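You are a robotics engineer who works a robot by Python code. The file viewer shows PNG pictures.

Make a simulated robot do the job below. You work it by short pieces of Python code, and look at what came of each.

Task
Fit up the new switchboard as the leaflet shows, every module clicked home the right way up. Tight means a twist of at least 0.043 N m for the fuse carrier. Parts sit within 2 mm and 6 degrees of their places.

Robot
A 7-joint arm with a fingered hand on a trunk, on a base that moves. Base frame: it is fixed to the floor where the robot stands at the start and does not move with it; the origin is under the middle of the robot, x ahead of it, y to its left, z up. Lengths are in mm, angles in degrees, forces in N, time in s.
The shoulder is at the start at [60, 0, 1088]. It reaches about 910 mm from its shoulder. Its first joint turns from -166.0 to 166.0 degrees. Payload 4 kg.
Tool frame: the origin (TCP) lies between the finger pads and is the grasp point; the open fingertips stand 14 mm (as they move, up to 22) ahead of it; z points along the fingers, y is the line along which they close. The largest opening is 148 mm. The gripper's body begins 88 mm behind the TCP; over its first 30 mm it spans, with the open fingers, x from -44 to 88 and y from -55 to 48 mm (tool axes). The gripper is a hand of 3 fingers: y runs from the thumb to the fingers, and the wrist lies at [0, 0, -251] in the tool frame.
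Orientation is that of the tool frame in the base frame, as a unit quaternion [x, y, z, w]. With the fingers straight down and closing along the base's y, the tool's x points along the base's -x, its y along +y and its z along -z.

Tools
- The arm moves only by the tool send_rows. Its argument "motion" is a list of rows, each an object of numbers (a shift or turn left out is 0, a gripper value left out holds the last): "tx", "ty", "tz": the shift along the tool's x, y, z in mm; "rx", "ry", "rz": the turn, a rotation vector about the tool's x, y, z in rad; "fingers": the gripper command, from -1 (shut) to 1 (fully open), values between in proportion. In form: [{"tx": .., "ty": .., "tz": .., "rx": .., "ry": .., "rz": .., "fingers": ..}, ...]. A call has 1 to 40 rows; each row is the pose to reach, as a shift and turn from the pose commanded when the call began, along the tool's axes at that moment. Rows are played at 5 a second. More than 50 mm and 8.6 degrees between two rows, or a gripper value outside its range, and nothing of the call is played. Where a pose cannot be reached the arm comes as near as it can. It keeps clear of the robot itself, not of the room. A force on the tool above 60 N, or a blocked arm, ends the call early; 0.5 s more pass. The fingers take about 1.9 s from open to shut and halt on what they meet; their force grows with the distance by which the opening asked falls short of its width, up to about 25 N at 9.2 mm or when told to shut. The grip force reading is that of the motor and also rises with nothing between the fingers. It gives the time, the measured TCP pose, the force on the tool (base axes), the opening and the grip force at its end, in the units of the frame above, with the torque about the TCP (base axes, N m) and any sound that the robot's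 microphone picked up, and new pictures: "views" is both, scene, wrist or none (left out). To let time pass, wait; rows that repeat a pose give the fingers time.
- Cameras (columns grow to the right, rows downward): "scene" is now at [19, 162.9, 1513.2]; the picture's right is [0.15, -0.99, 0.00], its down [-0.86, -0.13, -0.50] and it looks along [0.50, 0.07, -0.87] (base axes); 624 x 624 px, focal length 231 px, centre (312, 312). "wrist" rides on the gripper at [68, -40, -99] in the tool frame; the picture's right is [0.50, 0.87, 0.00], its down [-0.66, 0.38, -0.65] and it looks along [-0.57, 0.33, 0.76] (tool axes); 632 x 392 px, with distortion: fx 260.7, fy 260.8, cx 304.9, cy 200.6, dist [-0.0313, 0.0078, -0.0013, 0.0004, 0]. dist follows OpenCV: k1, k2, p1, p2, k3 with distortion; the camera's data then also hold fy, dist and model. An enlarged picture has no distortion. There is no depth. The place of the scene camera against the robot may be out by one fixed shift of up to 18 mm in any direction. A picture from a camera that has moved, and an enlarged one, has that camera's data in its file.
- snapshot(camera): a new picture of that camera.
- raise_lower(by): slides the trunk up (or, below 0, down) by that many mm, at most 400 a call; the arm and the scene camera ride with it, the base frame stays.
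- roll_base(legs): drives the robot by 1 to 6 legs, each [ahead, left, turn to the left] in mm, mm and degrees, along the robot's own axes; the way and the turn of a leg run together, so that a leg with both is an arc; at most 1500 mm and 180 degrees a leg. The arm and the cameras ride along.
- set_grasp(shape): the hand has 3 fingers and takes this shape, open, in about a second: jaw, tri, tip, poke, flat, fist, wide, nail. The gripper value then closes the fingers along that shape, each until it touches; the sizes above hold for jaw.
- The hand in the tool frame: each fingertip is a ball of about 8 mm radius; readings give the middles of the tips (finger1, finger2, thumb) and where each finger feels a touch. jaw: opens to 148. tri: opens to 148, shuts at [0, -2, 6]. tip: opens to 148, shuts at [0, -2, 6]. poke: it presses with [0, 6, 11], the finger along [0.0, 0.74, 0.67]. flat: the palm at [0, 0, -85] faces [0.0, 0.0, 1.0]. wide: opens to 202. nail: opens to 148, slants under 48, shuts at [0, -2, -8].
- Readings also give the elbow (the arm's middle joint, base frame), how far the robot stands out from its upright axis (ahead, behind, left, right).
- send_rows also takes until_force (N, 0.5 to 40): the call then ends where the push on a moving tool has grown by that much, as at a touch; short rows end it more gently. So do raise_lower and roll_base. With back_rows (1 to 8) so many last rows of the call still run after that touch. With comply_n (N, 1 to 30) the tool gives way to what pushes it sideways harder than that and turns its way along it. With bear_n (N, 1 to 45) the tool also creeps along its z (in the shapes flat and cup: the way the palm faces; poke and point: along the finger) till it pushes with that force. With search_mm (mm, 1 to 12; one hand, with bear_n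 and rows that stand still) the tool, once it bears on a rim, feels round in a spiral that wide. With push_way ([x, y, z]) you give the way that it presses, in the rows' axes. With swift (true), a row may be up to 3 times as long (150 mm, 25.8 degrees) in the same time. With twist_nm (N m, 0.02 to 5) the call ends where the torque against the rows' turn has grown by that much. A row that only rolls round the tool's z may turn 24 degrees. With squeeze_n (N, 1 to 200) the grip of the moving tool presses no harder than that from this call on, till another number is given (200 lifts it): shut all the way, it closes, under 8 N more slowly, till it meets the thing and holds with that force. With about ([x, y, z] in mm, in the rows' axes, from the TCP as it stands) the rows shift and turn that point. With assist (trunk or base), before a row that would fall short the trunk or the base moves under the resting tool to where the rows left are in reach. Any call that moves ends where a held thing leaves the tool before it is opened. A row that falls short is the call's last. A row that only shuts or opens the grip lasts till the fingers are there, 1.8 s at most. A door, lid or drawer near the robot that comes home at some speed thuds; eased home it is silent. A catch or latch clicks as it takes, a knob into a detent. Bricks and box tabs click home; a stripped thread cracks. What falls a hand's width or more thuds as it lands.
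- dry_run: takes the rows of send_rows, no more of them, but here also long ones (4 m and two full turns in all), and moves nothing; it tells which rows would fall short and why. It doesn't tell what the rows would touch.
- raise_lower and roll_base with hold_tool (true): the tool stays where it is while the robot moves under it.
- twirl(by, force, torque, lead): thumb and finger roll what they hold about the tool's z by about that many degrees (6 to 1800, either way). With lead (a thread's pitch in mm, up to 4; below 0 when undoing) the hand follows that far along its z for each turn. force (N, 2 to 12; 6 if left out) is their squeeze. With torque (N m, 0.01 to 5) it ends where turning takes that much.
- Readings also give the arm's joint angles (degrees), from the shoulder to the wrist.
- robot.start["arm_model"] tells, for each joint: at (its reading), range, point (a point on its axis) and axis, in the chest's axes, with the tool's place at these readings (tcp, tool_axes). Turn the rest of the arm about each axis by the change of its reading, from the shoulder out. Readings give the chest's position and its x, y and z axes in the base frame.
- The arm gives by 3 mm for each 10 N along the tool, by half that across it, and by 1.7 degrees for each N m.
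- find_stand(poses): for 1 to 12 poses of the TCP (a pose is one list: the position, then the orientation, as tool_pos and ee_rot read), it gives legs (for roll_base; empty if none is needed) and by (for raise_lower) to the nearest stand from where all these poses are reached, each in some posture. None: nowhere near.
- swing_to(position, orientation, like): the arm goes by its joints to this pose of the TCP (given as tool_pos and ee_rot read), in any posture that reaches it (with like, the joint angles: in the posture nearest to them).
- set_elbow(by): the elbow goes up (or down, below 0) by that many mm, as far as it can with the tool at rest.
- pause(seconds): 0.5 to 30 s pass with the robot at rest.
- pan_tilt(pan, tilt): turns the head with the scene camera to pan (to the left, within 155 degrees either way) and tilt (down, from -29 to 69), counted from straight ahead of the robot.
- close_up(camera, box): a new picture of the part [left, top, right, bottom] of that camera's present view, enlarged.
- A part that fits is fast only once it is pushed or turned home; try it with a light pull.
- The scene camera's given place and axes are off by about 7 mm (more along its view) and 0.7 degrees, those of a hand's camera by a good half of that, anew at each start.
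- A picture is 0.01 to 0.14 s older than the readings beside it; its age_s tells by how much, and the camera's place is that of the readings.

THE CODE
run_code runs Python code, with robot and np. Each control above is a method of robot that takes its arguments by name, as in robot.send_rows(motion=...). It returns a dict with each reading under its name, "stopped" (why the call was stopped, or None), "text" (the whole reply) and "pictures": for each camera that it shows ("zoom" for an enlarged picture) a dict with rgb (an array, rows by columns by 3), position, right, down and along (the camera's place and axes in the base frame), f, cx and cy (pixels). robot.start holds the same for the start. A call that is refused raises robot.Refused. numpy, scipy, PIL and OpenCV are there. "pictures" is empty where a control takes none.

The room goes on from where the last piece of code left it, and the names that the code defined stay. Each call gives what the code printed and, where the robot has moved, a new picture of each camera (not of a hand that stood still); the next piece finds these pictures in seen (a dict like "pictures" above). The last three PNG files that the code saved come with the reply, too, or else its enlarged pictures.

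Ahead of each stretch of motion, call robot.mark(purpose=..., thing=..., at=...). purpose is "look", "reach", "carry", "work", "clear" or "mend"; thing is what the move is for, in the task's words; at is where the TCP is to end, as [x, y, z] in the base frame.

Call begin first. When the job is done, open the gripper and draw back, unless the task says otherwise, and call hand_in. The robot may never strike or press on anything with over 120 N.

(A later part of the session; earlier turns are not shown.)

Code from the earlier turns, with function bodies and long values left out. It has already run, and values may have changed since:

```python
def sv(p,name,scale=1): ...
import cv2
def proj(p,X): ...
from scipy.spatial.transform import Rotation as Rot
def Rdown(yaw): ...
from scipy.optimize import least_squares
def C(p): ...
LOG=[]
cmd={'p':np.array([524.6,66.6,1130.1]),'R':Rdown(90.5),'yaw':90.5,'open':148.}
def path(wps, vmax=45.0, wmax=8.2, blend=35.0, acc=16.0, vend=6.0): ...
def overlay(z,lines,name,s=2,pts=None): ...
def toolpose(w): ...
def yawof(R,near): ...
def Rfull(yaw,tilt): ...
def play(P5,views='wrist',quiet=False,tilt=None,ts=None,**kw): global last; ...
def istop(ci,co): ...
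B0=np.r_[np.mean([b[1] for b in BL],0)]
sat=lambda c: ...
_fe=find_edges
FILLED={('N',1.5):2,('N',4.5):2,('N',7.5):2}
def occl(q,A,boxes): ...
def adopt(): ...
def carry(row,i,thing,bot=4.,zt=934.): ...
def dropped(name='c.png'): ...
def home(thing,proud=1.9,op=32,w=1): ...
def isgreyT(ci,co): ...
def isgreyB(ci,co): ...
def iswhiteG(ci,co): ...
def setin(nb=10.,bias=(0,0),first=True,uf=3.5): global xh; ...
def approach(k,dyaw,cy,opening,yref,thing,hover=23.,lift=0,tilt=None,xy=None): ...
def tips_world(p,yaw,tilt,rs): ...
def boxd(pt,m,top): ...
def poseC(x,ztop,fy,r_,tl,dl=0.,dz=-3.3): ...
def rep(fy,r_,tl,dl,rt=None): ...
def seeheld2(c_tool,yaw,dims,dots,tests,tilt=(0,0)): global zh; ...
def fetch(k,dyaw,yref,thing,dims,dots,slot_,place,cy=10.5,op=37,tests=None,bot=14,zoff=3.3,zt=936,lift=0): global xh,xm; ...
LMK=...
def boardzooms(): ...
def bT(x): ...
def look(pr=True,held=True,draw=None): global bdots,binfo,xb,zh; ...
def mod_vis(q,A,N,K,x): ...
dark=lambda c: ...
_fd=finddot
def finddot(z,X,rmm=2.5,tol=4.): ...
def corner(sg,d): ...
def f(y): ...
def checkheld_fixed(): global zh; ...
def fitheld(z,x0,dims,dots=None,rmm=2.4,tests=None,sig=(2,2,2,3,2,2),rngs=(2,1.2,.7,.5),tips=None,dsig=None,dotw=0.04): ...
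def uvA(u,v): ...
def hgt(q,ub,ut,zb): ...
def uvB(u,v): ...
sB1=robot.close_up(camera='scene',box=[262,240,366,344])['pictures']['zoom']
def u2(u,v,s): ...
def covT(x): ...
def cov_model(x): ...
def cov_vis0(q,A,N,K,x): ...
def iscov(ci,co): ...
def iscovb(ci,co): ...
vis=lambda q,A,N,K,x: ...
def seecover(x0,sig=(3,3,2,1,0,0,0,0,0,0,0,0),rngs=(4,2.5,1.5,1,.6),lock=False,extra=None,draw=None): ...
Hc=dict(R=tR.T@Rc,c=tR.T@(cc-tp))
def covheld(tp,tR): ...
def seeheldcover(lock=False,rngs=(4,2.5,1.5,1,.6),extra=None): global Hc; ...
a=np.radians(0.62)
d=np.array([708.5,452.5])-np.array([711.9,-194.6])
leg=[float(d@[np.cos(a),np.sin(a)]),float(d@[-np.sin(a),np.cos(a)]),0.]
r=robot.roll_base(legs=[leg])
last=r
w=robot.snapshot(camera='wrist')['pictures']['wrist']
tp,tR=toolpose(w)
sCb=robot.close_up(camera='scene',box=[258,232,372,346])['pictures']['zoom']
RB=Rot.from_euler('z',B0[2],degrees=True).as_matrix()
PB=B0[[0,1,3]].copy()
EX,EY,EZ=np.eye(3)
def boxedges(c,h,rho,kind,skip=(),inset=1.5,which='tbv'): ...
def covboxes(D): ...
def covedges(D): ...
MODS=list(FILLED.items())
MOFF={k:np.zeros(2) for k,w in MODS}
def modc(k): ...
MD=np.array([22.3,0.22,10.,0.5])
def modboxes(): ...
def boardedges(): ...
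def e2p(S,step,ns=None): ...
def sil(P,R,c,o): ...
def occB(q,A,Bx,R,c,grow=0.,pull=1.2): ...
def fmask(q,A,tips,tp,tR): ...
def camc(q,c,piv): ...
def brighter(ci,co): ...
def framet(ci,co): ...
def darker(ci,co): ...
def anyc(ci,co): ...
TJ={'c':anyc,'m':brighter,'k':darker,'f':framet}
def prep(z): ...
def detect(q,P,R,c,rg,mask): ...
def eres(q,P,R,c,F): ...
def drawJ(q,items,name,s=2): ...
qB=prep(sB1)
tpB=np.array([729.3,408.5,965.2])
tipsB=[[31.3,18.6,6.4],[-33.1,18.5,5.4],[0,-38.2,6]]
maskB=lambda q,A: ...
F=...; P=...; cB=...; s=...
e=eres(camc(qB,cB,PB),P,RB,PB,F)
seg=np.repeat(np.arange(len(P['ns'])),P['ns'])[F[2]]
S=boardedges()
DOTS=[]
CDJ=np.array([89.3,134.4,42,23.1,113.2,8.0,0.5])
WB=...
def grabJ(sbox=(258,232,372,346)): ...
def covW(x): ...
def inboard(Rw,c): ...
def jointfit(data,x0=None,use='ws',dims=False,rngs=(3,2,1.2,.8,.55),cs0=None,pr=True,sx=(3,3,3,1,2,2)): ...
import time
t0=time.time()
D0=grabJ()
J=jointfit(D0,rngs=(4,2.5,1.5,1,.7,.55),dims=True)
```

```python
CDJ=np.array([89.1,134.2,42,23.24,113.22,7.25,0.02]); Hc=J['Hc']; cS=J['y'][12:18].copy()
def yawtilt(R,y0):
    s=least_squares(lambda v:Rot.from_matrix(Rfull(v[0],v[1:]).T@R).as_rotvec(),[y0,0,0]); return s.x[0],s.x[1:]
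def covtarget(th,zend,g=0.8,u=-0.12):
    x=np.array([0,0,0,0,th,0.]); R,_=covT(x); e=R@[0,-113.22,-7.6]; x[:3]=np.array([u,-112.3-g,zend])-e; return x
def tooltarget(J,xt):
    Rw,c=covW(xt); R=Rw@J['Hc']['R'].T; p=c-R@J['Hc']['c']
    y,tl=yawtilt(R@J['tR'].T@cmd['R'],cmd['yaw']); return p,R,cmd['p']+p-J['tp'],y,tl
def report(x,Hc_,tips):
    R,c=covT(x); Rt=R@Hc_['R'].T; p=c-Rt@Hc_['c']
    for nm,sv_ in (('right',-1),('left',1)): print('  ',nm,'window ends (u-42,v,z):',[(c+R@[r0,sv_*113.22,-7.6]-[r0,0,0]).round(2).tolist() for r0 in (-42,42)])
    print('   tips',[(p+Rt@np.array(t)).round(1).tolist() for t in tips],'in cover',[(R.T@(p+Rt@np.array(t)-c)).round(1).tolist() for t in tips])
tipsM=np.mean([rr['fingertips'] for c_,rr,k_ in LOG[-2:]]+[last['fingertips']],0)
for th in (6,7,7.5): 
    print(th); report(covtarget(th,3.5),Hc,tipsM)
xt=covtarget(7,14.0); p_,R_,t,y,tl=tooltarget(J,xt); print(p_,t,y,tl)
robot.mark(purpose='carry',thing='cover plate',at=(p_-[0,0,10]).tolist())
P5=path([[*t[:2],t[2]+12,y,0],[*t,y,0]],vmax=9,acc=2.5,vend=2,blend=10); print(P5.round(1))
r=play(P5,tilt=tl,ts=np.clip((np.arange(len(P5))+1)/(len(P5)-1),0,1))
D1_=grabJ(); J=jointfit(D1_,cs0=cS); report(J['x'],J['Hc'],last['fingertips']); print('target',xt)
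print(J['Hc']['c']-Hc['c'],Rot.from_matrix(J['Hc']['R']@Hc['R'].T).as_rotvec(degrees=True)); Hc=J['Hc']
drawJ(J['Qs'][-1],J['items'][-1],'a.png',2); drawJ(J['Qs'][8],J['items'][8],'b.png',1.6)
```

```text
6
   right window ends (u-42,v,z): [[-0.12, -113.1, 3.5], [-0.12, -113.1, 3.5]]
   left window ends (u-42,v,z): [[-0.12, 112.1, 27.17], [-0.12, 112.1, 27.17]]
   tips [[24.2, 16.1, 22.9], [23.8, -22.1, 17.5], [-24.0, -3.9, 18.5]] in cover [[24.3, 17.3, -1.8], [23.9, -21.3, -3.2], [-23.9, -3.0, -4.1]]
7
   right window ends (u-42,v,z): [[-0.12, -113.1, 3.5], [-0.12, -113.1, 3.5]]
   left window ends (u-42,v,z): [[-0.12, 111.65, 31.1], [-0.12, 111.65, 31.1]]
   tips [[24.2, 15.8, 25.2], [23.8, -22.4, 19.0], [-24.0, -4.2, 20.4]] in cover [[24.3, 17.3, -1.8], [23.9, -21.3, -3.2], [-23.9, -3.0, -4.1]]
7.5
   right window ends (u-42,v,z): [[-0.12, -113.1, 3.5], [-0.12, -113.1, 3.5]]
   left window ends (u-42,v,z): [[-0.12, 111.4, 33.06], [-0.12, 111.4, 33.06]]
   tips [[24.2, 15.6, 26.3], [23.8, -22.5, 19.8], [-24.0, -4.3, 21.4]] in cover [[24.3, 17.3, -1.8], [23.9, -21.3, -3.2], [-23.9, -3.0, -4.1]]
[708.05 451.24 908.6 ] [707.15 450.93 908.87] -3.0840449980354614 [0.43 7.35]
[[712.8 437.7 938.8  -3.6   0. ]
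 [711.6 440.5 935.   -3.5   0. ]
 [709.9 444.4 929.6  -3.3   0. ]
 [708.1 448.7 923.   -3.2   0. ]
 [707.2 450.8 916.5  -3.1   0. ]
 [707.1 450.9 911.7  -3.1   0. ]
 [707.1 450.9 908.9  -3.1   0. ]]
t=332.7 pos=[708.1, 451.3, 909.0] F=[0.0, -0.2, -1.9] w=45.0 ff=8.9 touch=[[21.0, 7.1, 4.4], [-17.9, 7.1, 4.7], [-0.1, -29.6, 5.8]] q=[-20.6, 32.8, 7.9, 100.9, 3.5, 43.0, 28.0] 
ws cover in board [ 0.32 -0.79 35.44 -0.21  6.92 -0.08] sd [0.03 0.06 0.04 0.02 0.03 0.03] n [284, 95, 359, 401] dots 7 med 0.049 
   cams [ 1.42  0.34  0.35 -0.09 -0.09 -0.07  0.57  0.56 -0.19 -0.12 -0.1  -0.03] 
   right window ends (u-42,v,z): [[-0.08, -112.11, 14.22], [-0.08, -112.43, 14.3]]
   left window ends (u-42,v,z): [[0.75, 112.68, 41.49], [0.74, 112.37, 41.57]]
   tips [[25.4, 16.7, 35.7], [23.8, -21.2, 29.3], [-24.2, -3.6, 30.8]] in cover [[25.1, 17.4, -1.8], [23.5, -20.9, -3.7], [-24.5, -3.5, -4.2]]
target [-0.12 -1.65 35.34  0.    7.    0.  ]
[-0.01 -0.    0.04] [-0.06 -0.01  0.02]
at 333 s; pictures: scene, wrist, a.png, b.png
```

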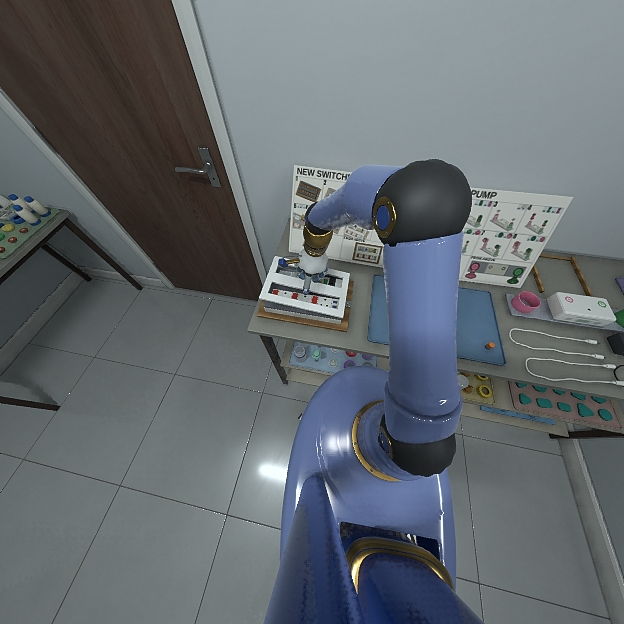

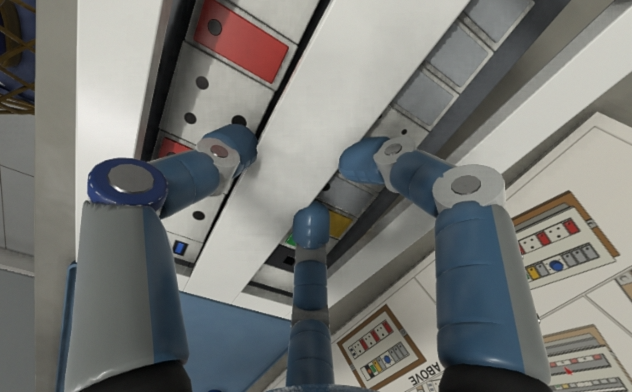

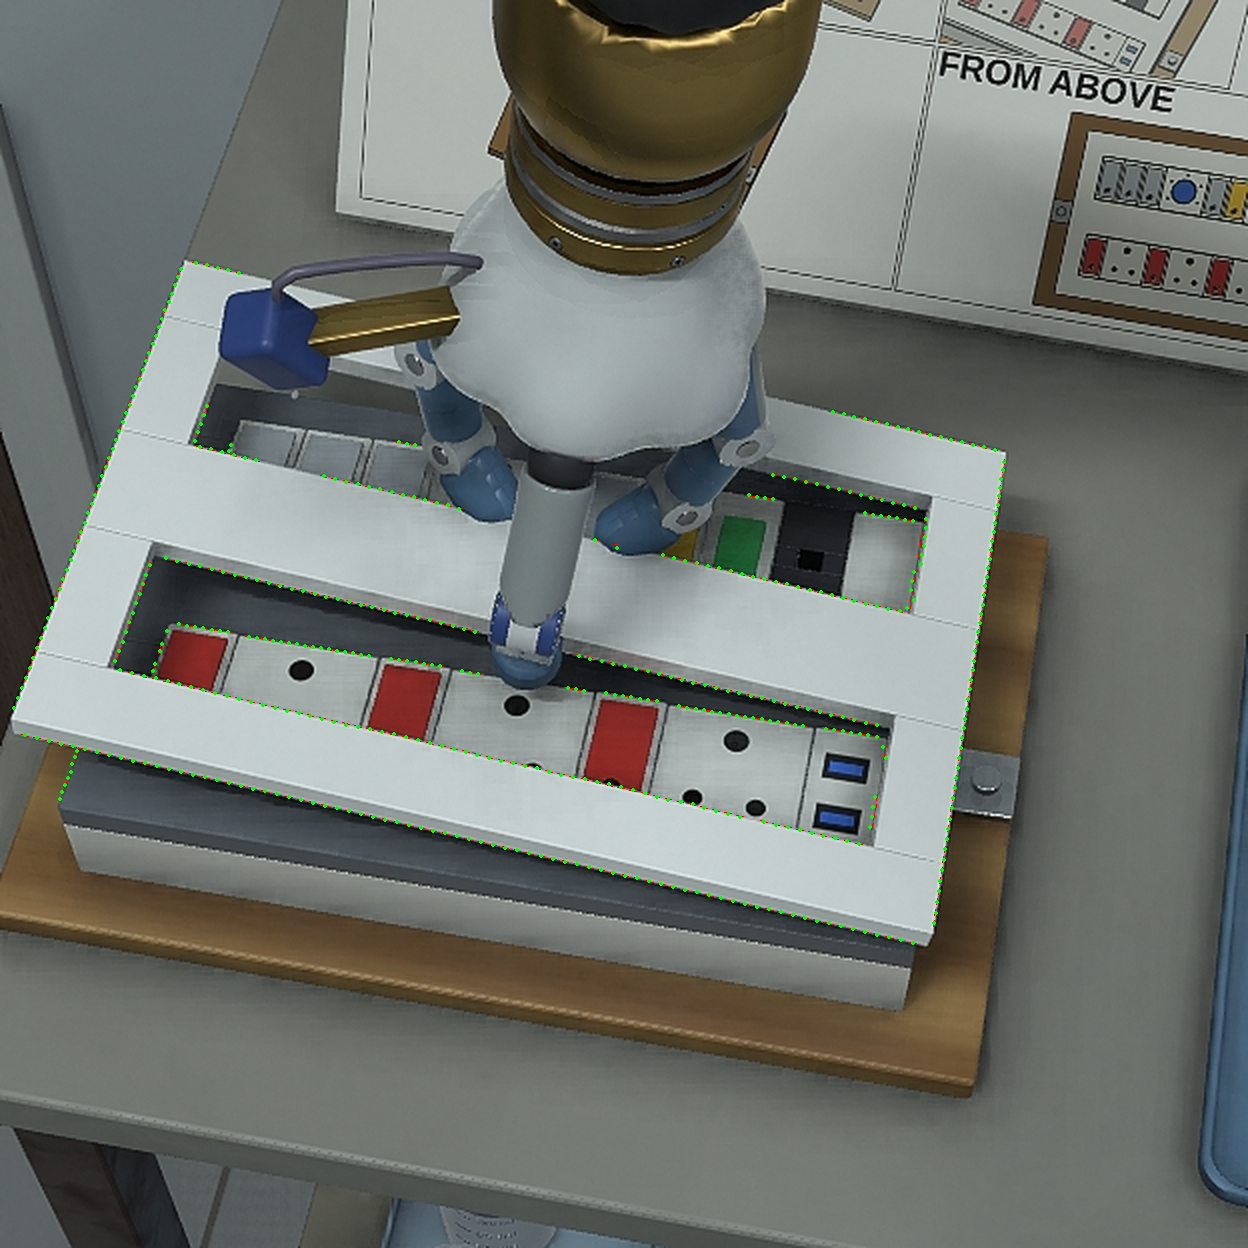

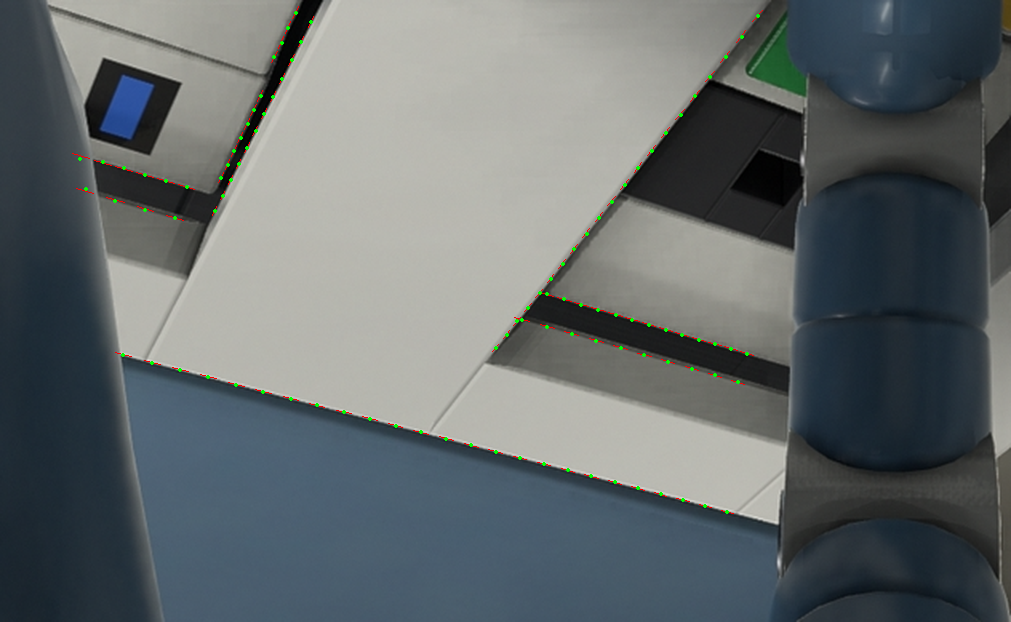

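```python
xt=covtarget(7.4,10.9,g=1.1,u=-0.08); p_,R_,t,y,tl=tooltarget(J,xt); p=cmd['p'].copy(); print(t-p,y-cmd['yaw'],tl)
r=play([[*(p+(t-p)*[.7,.7,.45]),y,0],[*t,y,0]],tilt=tl,ts=[.7,1])
D2_=grabJ(); J=jointfit(D2_,cs0=cS,rngs=(2,1.2,.8,.6,.5)); report(J['x'],J['Hc'],last['fingertips']); print('target',xt)
print(J['Hc']['c']-Hc['c'],Rot.from_matrix(J['Hc']['R']@Hc['R'].T).as_rotvec(degrees=True)); Hc=J['Hc']
drawJ(J['Qs'][8],J['items'][8],'b.png',1.6)
```

```text
[-0.45 -1.26 -2.46] 0.21518266647605433 [0.49 7.83]
t=333.4 pos=[708.4, 450.1, 907.0] F=[0.9, 0.1, -0.7] w=45.0 ff=8.9 touch=[[20.8, 6.9, 4.0], [-18.5, 7.1, 5.0], [0.2, -30.0, 5.9]] q=[-19.8, 33.0, 8.4, 101.3, 3.9, 42.4, 26.8] 
ws cover in board [-0.15 -1.98 33.06  0.28  7.41  0.07] sd [0.03 0.04 0.05 0.02 0.03 0.03] n [272, 124, 357, 409] dots 8 med 0.049 
   cams [ 1.03  0.98 -0.8   0.03 -0.05 -0.01  0.56  0.44 -0.21 -0.17 -0.13 -0.07] 
   right window ends (u-42,v,z): [[0.39, -113.48, 10.94], [0.39, -113.07, 10.89]]
   left window ends (u-42,v,z): [[-0.71, 111.06, 40.14], [-0.72, 111.48, 40.1]]
   tips [[24.8, 15.7, 33.5], [23.5, -22.1, 26.7], [-24.7, -5.0, 28.4]] in cover [[25.1, 17.4, -1.9], [23.5, -20.9, -3.7], [-24.5, -3.5, -4.2]]
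target [-0.08 -2.1  33.02  0.    7.4   0.  ]
[-0.01 -0.   -0.01] [ 0. -0. -0.]
at 333 s; pictures: scene, wrist, b.png
```

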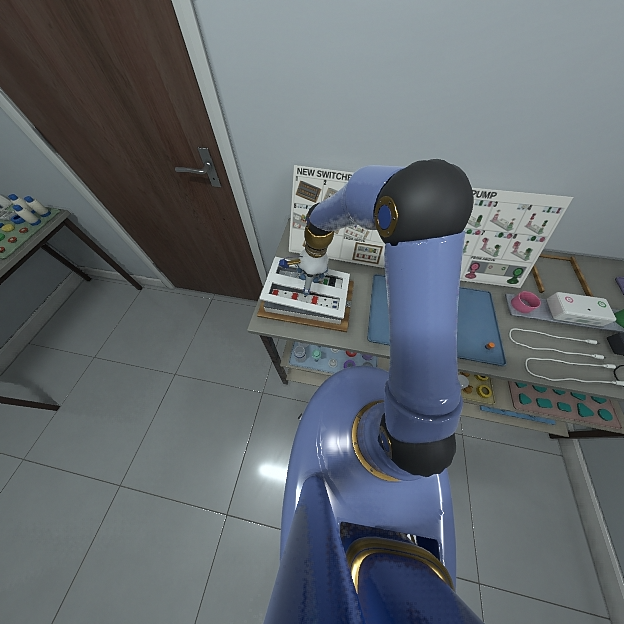

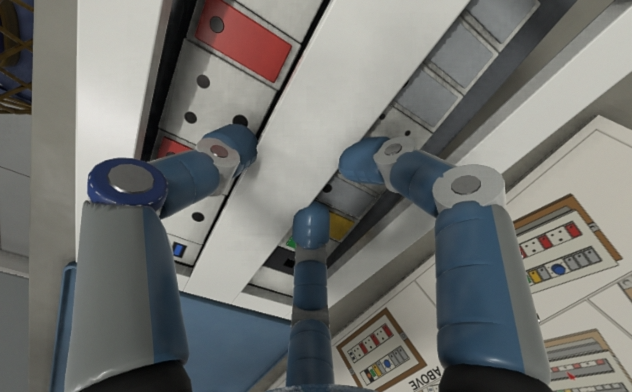

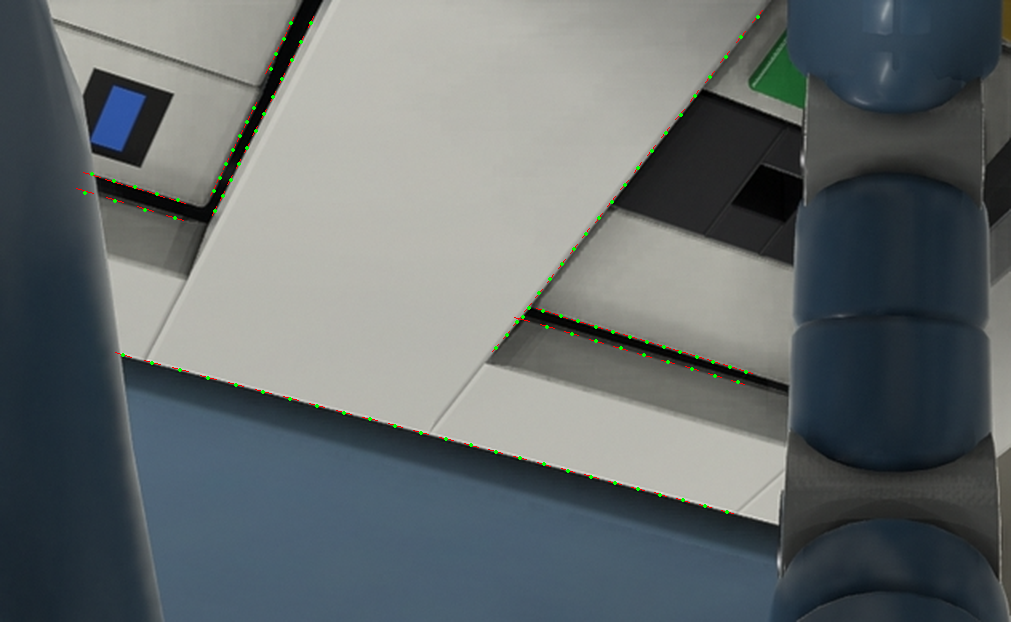

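```python
xt=covtarget(7.4,4.2,g=0.85,u=-0.1); xt[3]=0.03; p_,R_,t,y,tl=tooltarget(J,xt); p=cmd['p'].copy(); print(t-p,y-cmd['yaw'],tl)
r=play([[*(p+(t-p)*[1,0.5,.05]),y,0],[*(p+(t-p)*[1,.6,.35]),y,0],[*(p+(t-p)*[1,1,.72]),y,0],[*t,y,0]],tilt=tl,ts=[1,1,1,1],until_force=3)
D3_=grabJ(); J=jointfit(D3_,cs0=cS,rngs=(2,1.2,.8,.6,.5)); report(J['x'],J['Hc'],last['fingertips']); print('target',xt)
print(J['Hc']['c']-Hc['c'],Rot.from_matrix(J['Hc']['R']@Hc['R'].T).as_rotvec(degrees=True)); Hc=J['Hc']
drawJ(J['Qs'][-1],J['items'][-1],'a.png',2); sv(D3_[0][8],'b.png',1.6)
```

```text
[ 0.04  0.08 -6.73] -0.25304745772649273 [0.45 7.82]
t=334.7 pos=[707.6, 449.8, 898.6] F=[0.7, -0.4, -1.7] w=45.0 ff=8.9 touch=[[21.3, 6.7, 3.1], [-18.0, 7.0, 4.3], [-0.1, -29.8, 5.9]] q=[-20.0, 33.7, 8.2, 101.6, 4.0, 41.3, 27.1] 
ws cover in board [ 0.11 -2.34 25.65 -0.22  7.36 -0.09] sd [0.03 0.03 0.04 0.02 0.03 0.04] n [205, 124, 319, 372] dots 11 med 0.048 
   cams [ 1.43  1.2  -0.35 -0.03 -0.16  0.02  0.55  0.55 -0.22 -0.13 -0.19 -0.03] 
   right window ends (u-42,v,z): [[-0.3, -113.49, 3.55], [-0.3, -113.81, 3.64]]
   left window ends (u-42,v,z): [[0.55, 111.09, 32.58], [0.55, 110.76, 32.66]]
   tips [[25.2, 15.2, 26.1], [23.6, -22.7, 19.3], [-24.4, -5.1, 21.0]] in cover [[25.1, 17.5, -1.8], [23.5, -20.9, -3.7], [-24.5, -3.4, -4.2]]
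target [-0.1  -1.85 26.32  0.03  7.4   0.  ]
[-0.06  0.    0.01] [-0.02  0.01 -0.  ]
at 335 s; pictures: scene, wrist, a.png, b.png
```

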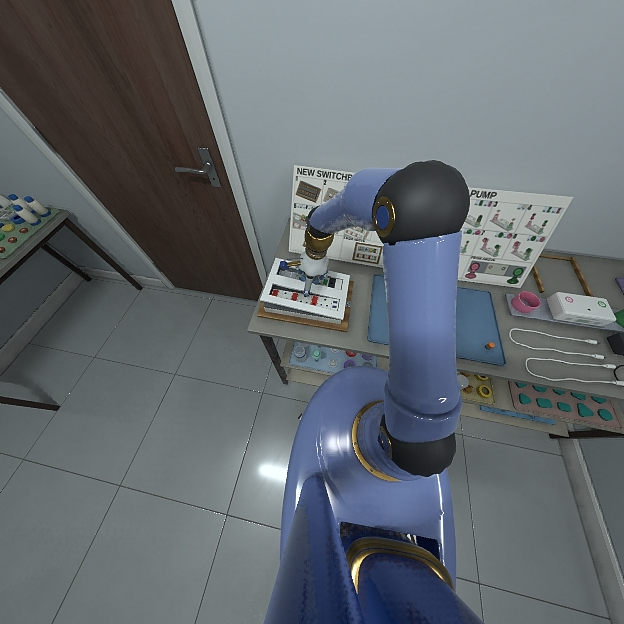

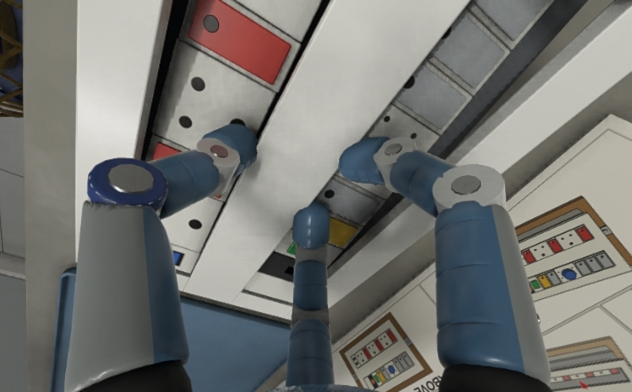

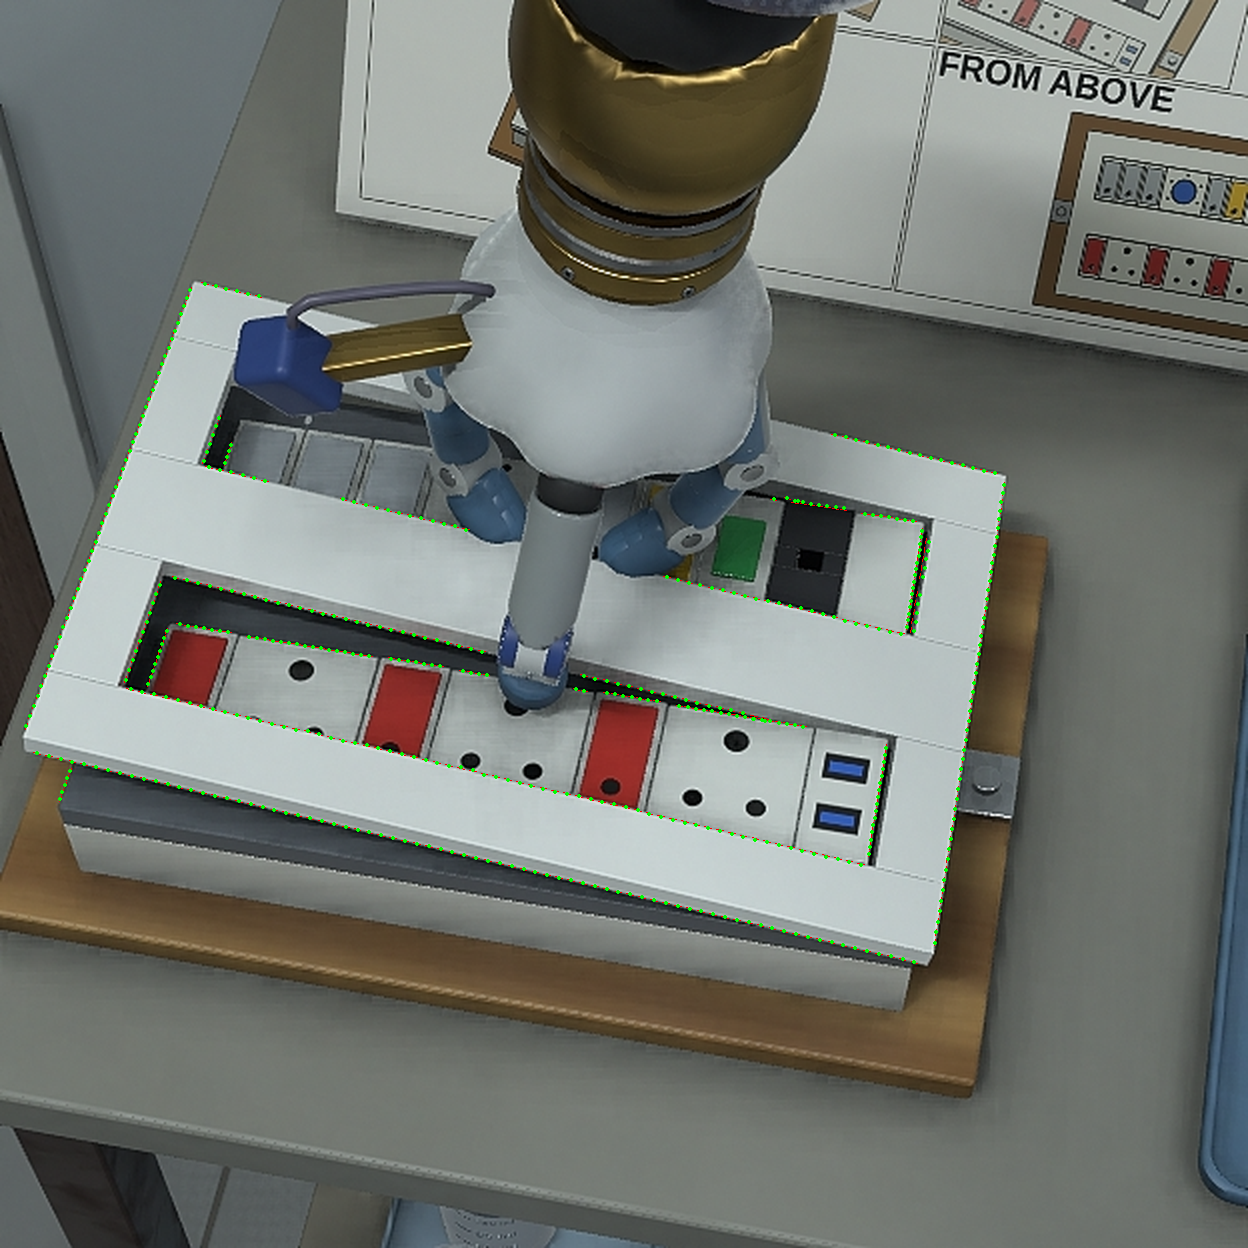

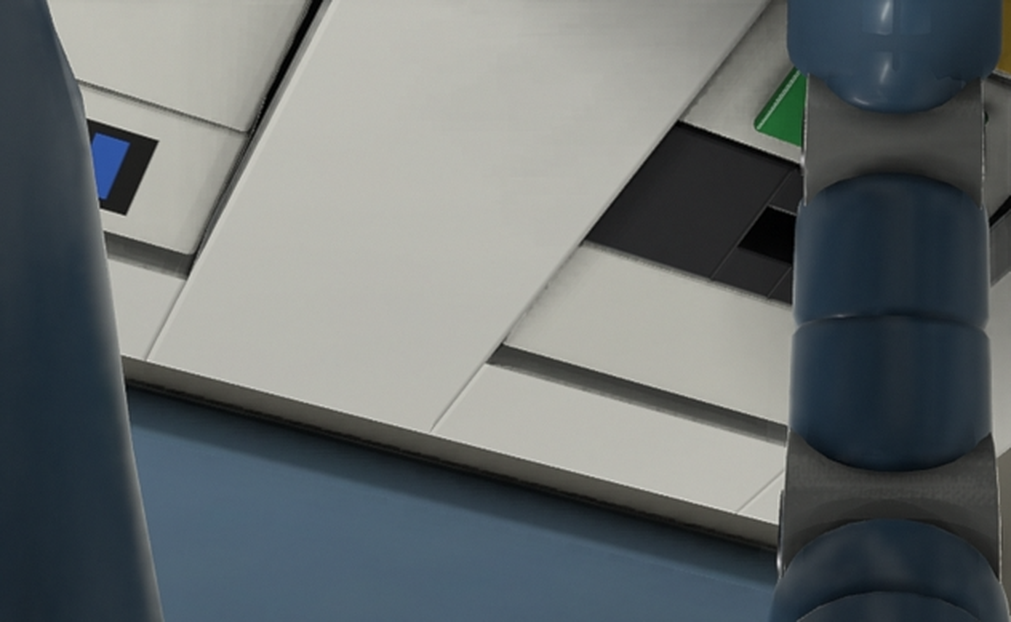

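```python
xt=covtarget(7.4,3.6,g=0.8,u=-0.3); xt[3]=-0.08; p_,R_,t,y,tl=tooltarget(J,xt); p=cmd['p'].copy(); print(t-p,y-cmd['yaw'],tl)
r=play([[*t,y,0],[*t,y,0]],tilt=tl,ts=[1,1],squeeze_n=4.5); print(r['fingertips'])
D4_=grabJ(); J=jointfit(D4_,cs0=cS,rngs=(3,2,1.2,.8,.6,.5)); report(J['x'],J['Hc'],last['fingertips']); print('target',xt)
print(J['Hc']['c']-Hc['c'],Rot.from_matrix(J['Hc']['R']@Hc['R'].T).as_rotvec(degrees=True)); Hc=J['Hc']
drawJ(J['Qs'][-1],J['items'][-1],'a.png',2)
```

```text
[-0.37  0.58  0.06] 0.1403670181124519 [0.52 7.85]
t=335.6 pos=[708.2, 450.9, 898.3] F=[-0.5, 0.0, -1.2] w=46.7 ff=4.6 touch=[[21.9, 7.4, 3.8], [-18.6, 7.4, 4.2], [-0.3, -29.9, 6.5]] q=[-20.1, 33.7, 8.2, 101.5, 4.0, 41.4, 27.3] 
[[22.2, 12.3, 4.4], [-18.4, 12.6, 4.8], [-0.3, -36.1, 6.2]]
ws cover in board [ 0.46 -1.47 25.98 -0.44  7.21  0.9 ] sd [0.03 0.04 0.04 0.02 0.03 0.04] n [210, 122, 318, 383] dots 10 med 0.051 
   cams [-0.22  1.39 -1.35 -0.1  -0.22 -0.03  0.42  0.44 -0.17 -0.05 -0.17  0.01] 
   right window ends (u-42,v,z): [[-0.64, -112.56, 4.94], [-0.65, -113.12, 3.54]]
   left window ends (u-42,v,z): [[1.33, 112.09, 33.34], [1.31, 111.53, 31.95]]
   tips [[24.1, 17.7, 26.2], [24.2, -22.5, 20.2], [-24.4, -4.1, 21.4]] in cover [[23.5, 19.2, -1.8], [23.9, -21.4, -2.7], [-24.8, -3.4, -4.6]]
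target [-0.3  -1.8  25.72 -0.08  7.4   0.  ]
[-0.15  0.37  0.03] [ 1.02 -0.19  0.34]
at 336 s; pictures: scene, wrist, a.png
```

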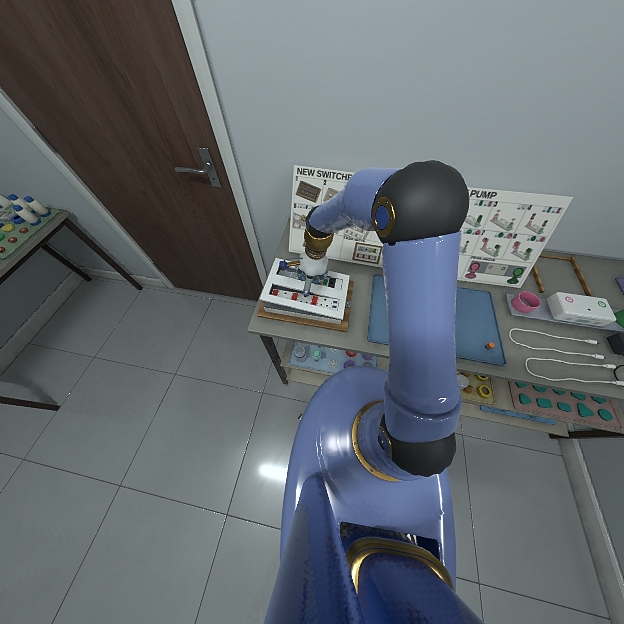

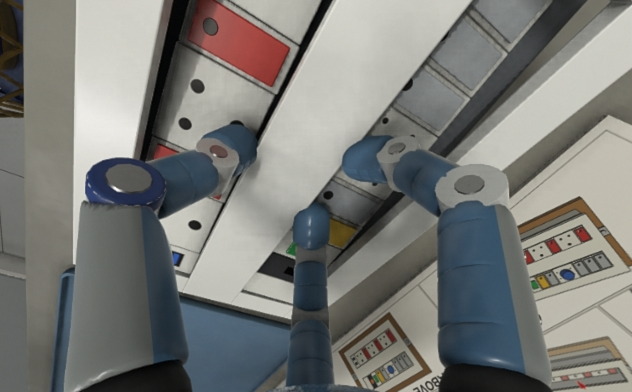

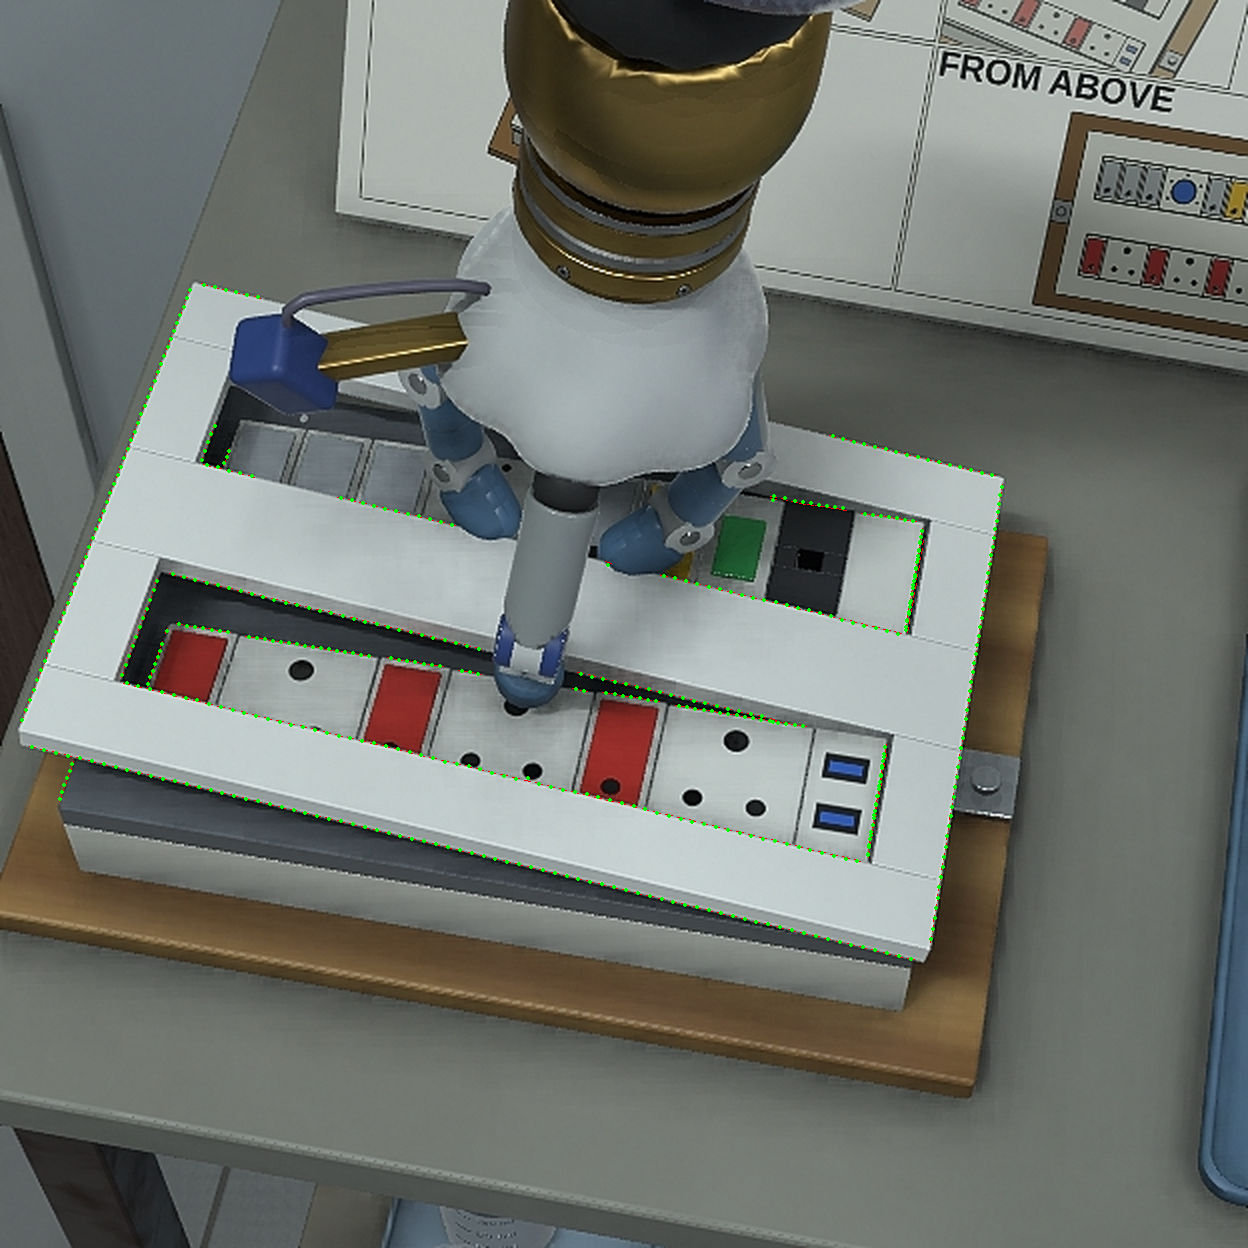

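```python
xt=covtarget(7.25,3.8,g=0.75,u=-0.35); xt[3]=0.03; xt[5]=0.0; p_,R_,t,y,tl=tooltarget(J,xt); p=cmd['p'].copy(); print(t-p,y-cmd['yaw'],tl)
r=play([[*t,y,0]],tilt=tl,ts=[1]); print(r['fingertips'])
D5_=grabJ(); J=jointfit(D5_,cs0=cS,rngs=(3,2,1.2,.8,.6,.5)); report(J['x'],J['Hc'],last['fingertips']); print('target',xt)
print(J['Hc']['c']-Hc['c'],Rot.from_matrix(J['Hc']['R']@Hc['R'].T).as_rotvec(degrees=True)); Hc=J['Hc']
drawJ(J['Qs'][-1],J['items'][-1],'a.png',2)
```

```text
[-0.82 -0.1  -0.17] 0.4762270343888373 [-0.43  7.89]
t=336.1 pos=[707.0, 449.4, 899.2] F=[0.5, 0.4, -1.2] w=46.1 ff=4.7 touch=[[23.3, 7.4, 4.3], [-19.2, 6.9, 4.5], [0.3, -29.7, 6.2]] q=[-20.1, 33.0, 8.2, 102.9, 3.7, 39.7, 26.9] 
[[23.3, 14.4, 3.4], [-18.4, 12.6, 4.8], [-0.3, -36.1, 6.2]]
ws cover in board [-0.88 -2.66 25.12  0.18  7.54 -0.05] sd [0.03 0.03 0.04 0.02 0.03 0.04] n [173, 118, 323, 353] dots 11 med 0.045 
   cams [ 0.77  0.03 -1.14 -0.02 -0.05 -0.01  0.64  0.54 -0.32 -0.14 -0.15 -0.02] 
   right window ends (u-42,v,z): [[-0.52, -114.03, 2.67], [-0.52, -113.78, 2.78]]
   left window ends (u-42,v,z): [[-1.23, 110.45, 32.39], [-1.23, 110.7, 32.5]]
   tips [[24.6, 17.7, 27.3], [23.1, -23.4, 20.0], [-25.7, -5.5, 20.4]] in cover [[25.5, 20.4, -0.6], [23.9, -21.3, -2.3], [-24.9, -3.3, -4.3]]
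target [-0.35 -1.69 25.63  0.03  7.25  0.  ]
[-0.07  0.05  0.31] [-0.05  0.19 -0.  ]
at 336 s; pictures: scene, wrist, a.png
```

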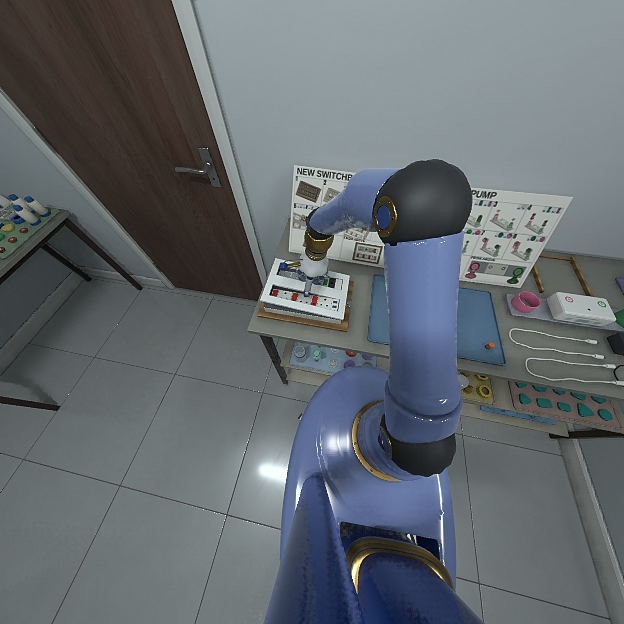

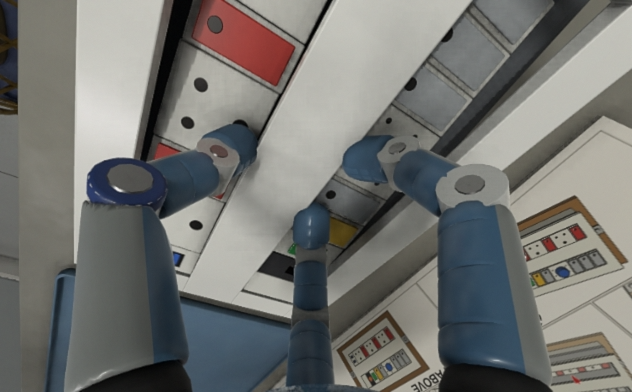

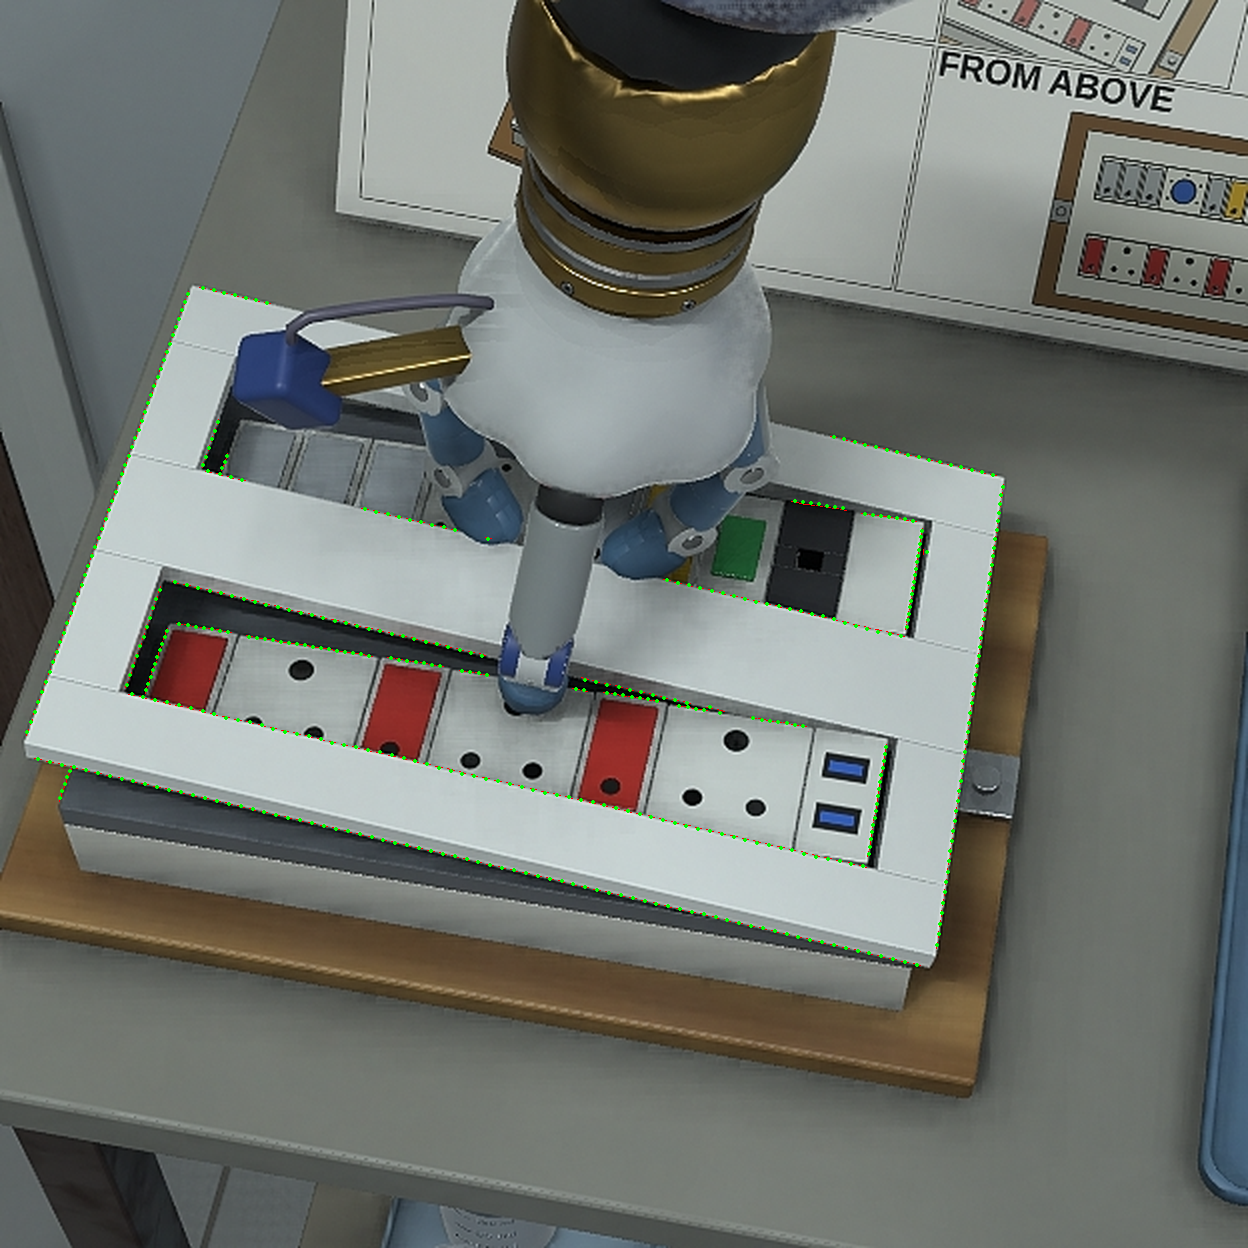

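```python
t=cmd['p']+RB@[0.0,0.7,0.0]
r=play([[*t,cmd['yaw'],0]]); print(r['fingertips'])
D6_=grabJ(); J=jointfit(D6_,cs0=cS,rngs=(3,2,1.2,.8,.6,.5)); report(J['x'],J['Hc'],last['fingertips'])
print(J['Hc']['c']-Hc['c'],Rot.from_matrix(J['Hc']['R']@Hc['R'].T).as_rotvec(degrees=True)); Hc=J['Hc']
drawJ(J['Qs'][-1],J['items'][-1],'a.png',1.5)
```

```text
t=336.5 pos=[706.8, 451.0, 899.6] F=[0.3, 0.0, -0.9] w=46.7 ff=4.7 touch=[[23.9, 7.9, 3.9], [-18.7, 7.2, 4.6], [0.4, -29.8, 6.2]] q=[-20.3, 33.1, 8.2, 102.7, 3.7, 39.9, 27.0] 
[[22.7, 14.9, 4.9], [-18.4, 12.6, 4.8], [-0.3, -36.1, 6.2]]
ws cover in board [-0.62 -1.8  25.48 -0.03  7.3  -0.16] sd [0.03 0.03 0.04 0.02 0.03 0.04] n [183, 122, 319, 378] dots 11 med 0.05 
   cams [ 0.3   1.42 -0.01 -0.1  -0.18  0.03  0.48  0.47 -0.18 -0.12 -0.18 -0.02] 
   right window ends (u-42,v,z): [[-0.64, -113.1, 3.43], [-0.64, -113.16, 3.66]]
   left window ends (u-42,v,z): [[-0.56, 111.5, 32.22], [-0.56, 111.44, 32.45]]
   tips [[25.2, 18.3, 26.1], [23.2, -22.4, 20.4], [-25.6, -4.4, 20.7]] in cover [[25.9, 20.0, -2.0], [23.8, -21.1, -2.5], [-25.0, -3.2, -4.3]]
[-0.18  0.14 -0.03] [-0.1  -0.25  0.18]
at 337 s; pictures: scene, wrist, a.png
```

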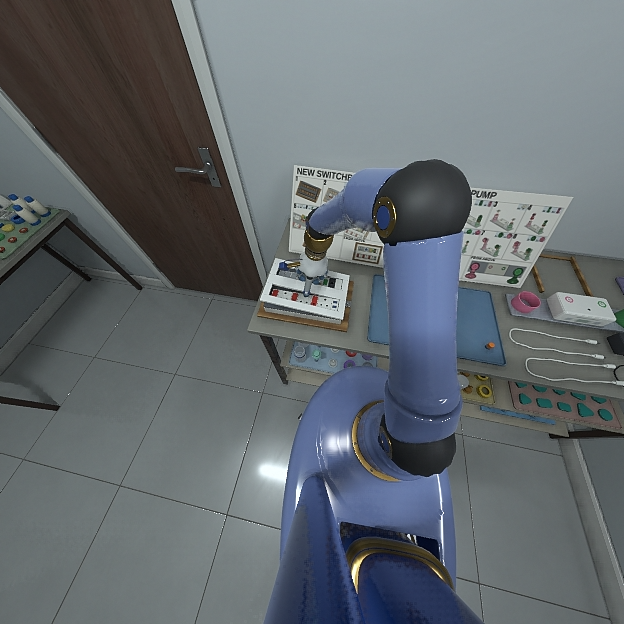

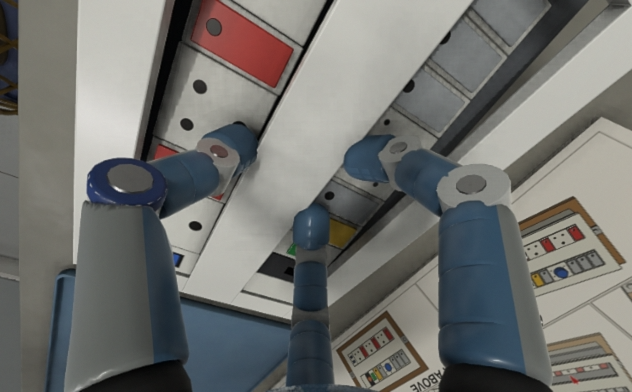

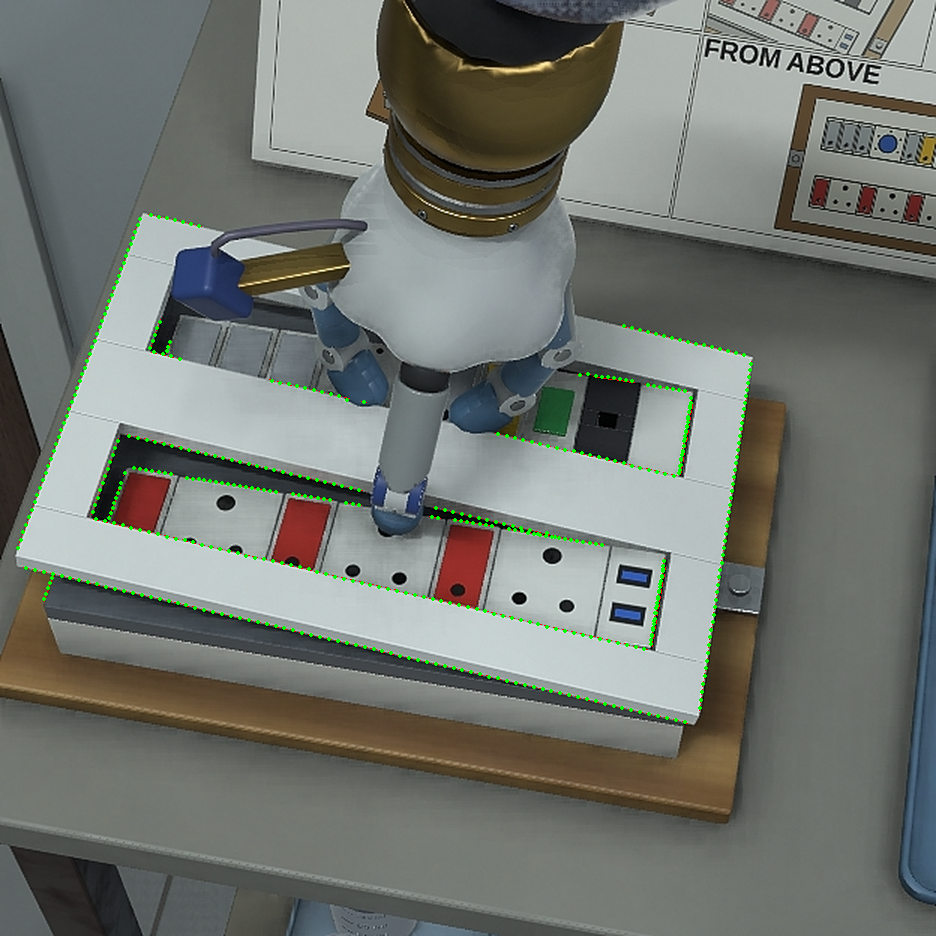

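```python
r=play([[*cmd['p'],cmd['yaw'],62]]); print(r['fingertips'])
D7_=grabJ(); J=jointfit(D7_,x0=np.array([0,0,7.6,0,0,0.]),cs0=cS,rngs=(3,2,1.2,.8,.6,.5)); report(J['x'],J['Hc'],last['fingertips'])
sv(D7_[1][0],'a.png',2); drawJ(J['Qs'][-1],J['items'][-1],'b.png',1.5)
```

```text
t=338.0 pos=[706.7, 451.2, 901.9] F=[-0.7, 2.2, 4.7] w=61.8 ff=0.2 touch=[None, [-35.6, 15.4, 13.7], None] q=[-20.5, 33.0, 8.1, 102.6, 3.6, 40.1, 27.3] 
[[33.5, 18.5, 6.1], [-33.1, 19.1, 5.1], [0.0, -39.6, 6.0]]
ws cover in board [-1.55 -1.3  16.52  0.16  0.23 -7.99] sd [0.05 0.04 0.07 0.03 0.05 0.05] n [132, 65, 262, 215] dots 22 med 0.041 
   cams [ 0.01 -0.85  0.09  0.03 -0.77  0.08  1.03  0.56 -0.78 -0.19 -0.1  -0.03] 
   right window ends (u-42,v,z): [[0.25, -114.6, 2.74], [-0.57, -114.39, 14.42]]
   left window ends (u-42,v,z): [[-0.43, 111.84, 3.57], [-1.24, 112.05, 15.25]]
   tips [[28.1, 29.9, 27.7], [29.3, -36.1, 19.4], [-29.6, -3.6, 21.6]] in cover [[31.0, 31.2, 6.8], [30.9, -34.9, -1.3], [-27.1, -2.1, 8.9]]
at 338 s; pictures: scene, wrist, a.png, b.png
```

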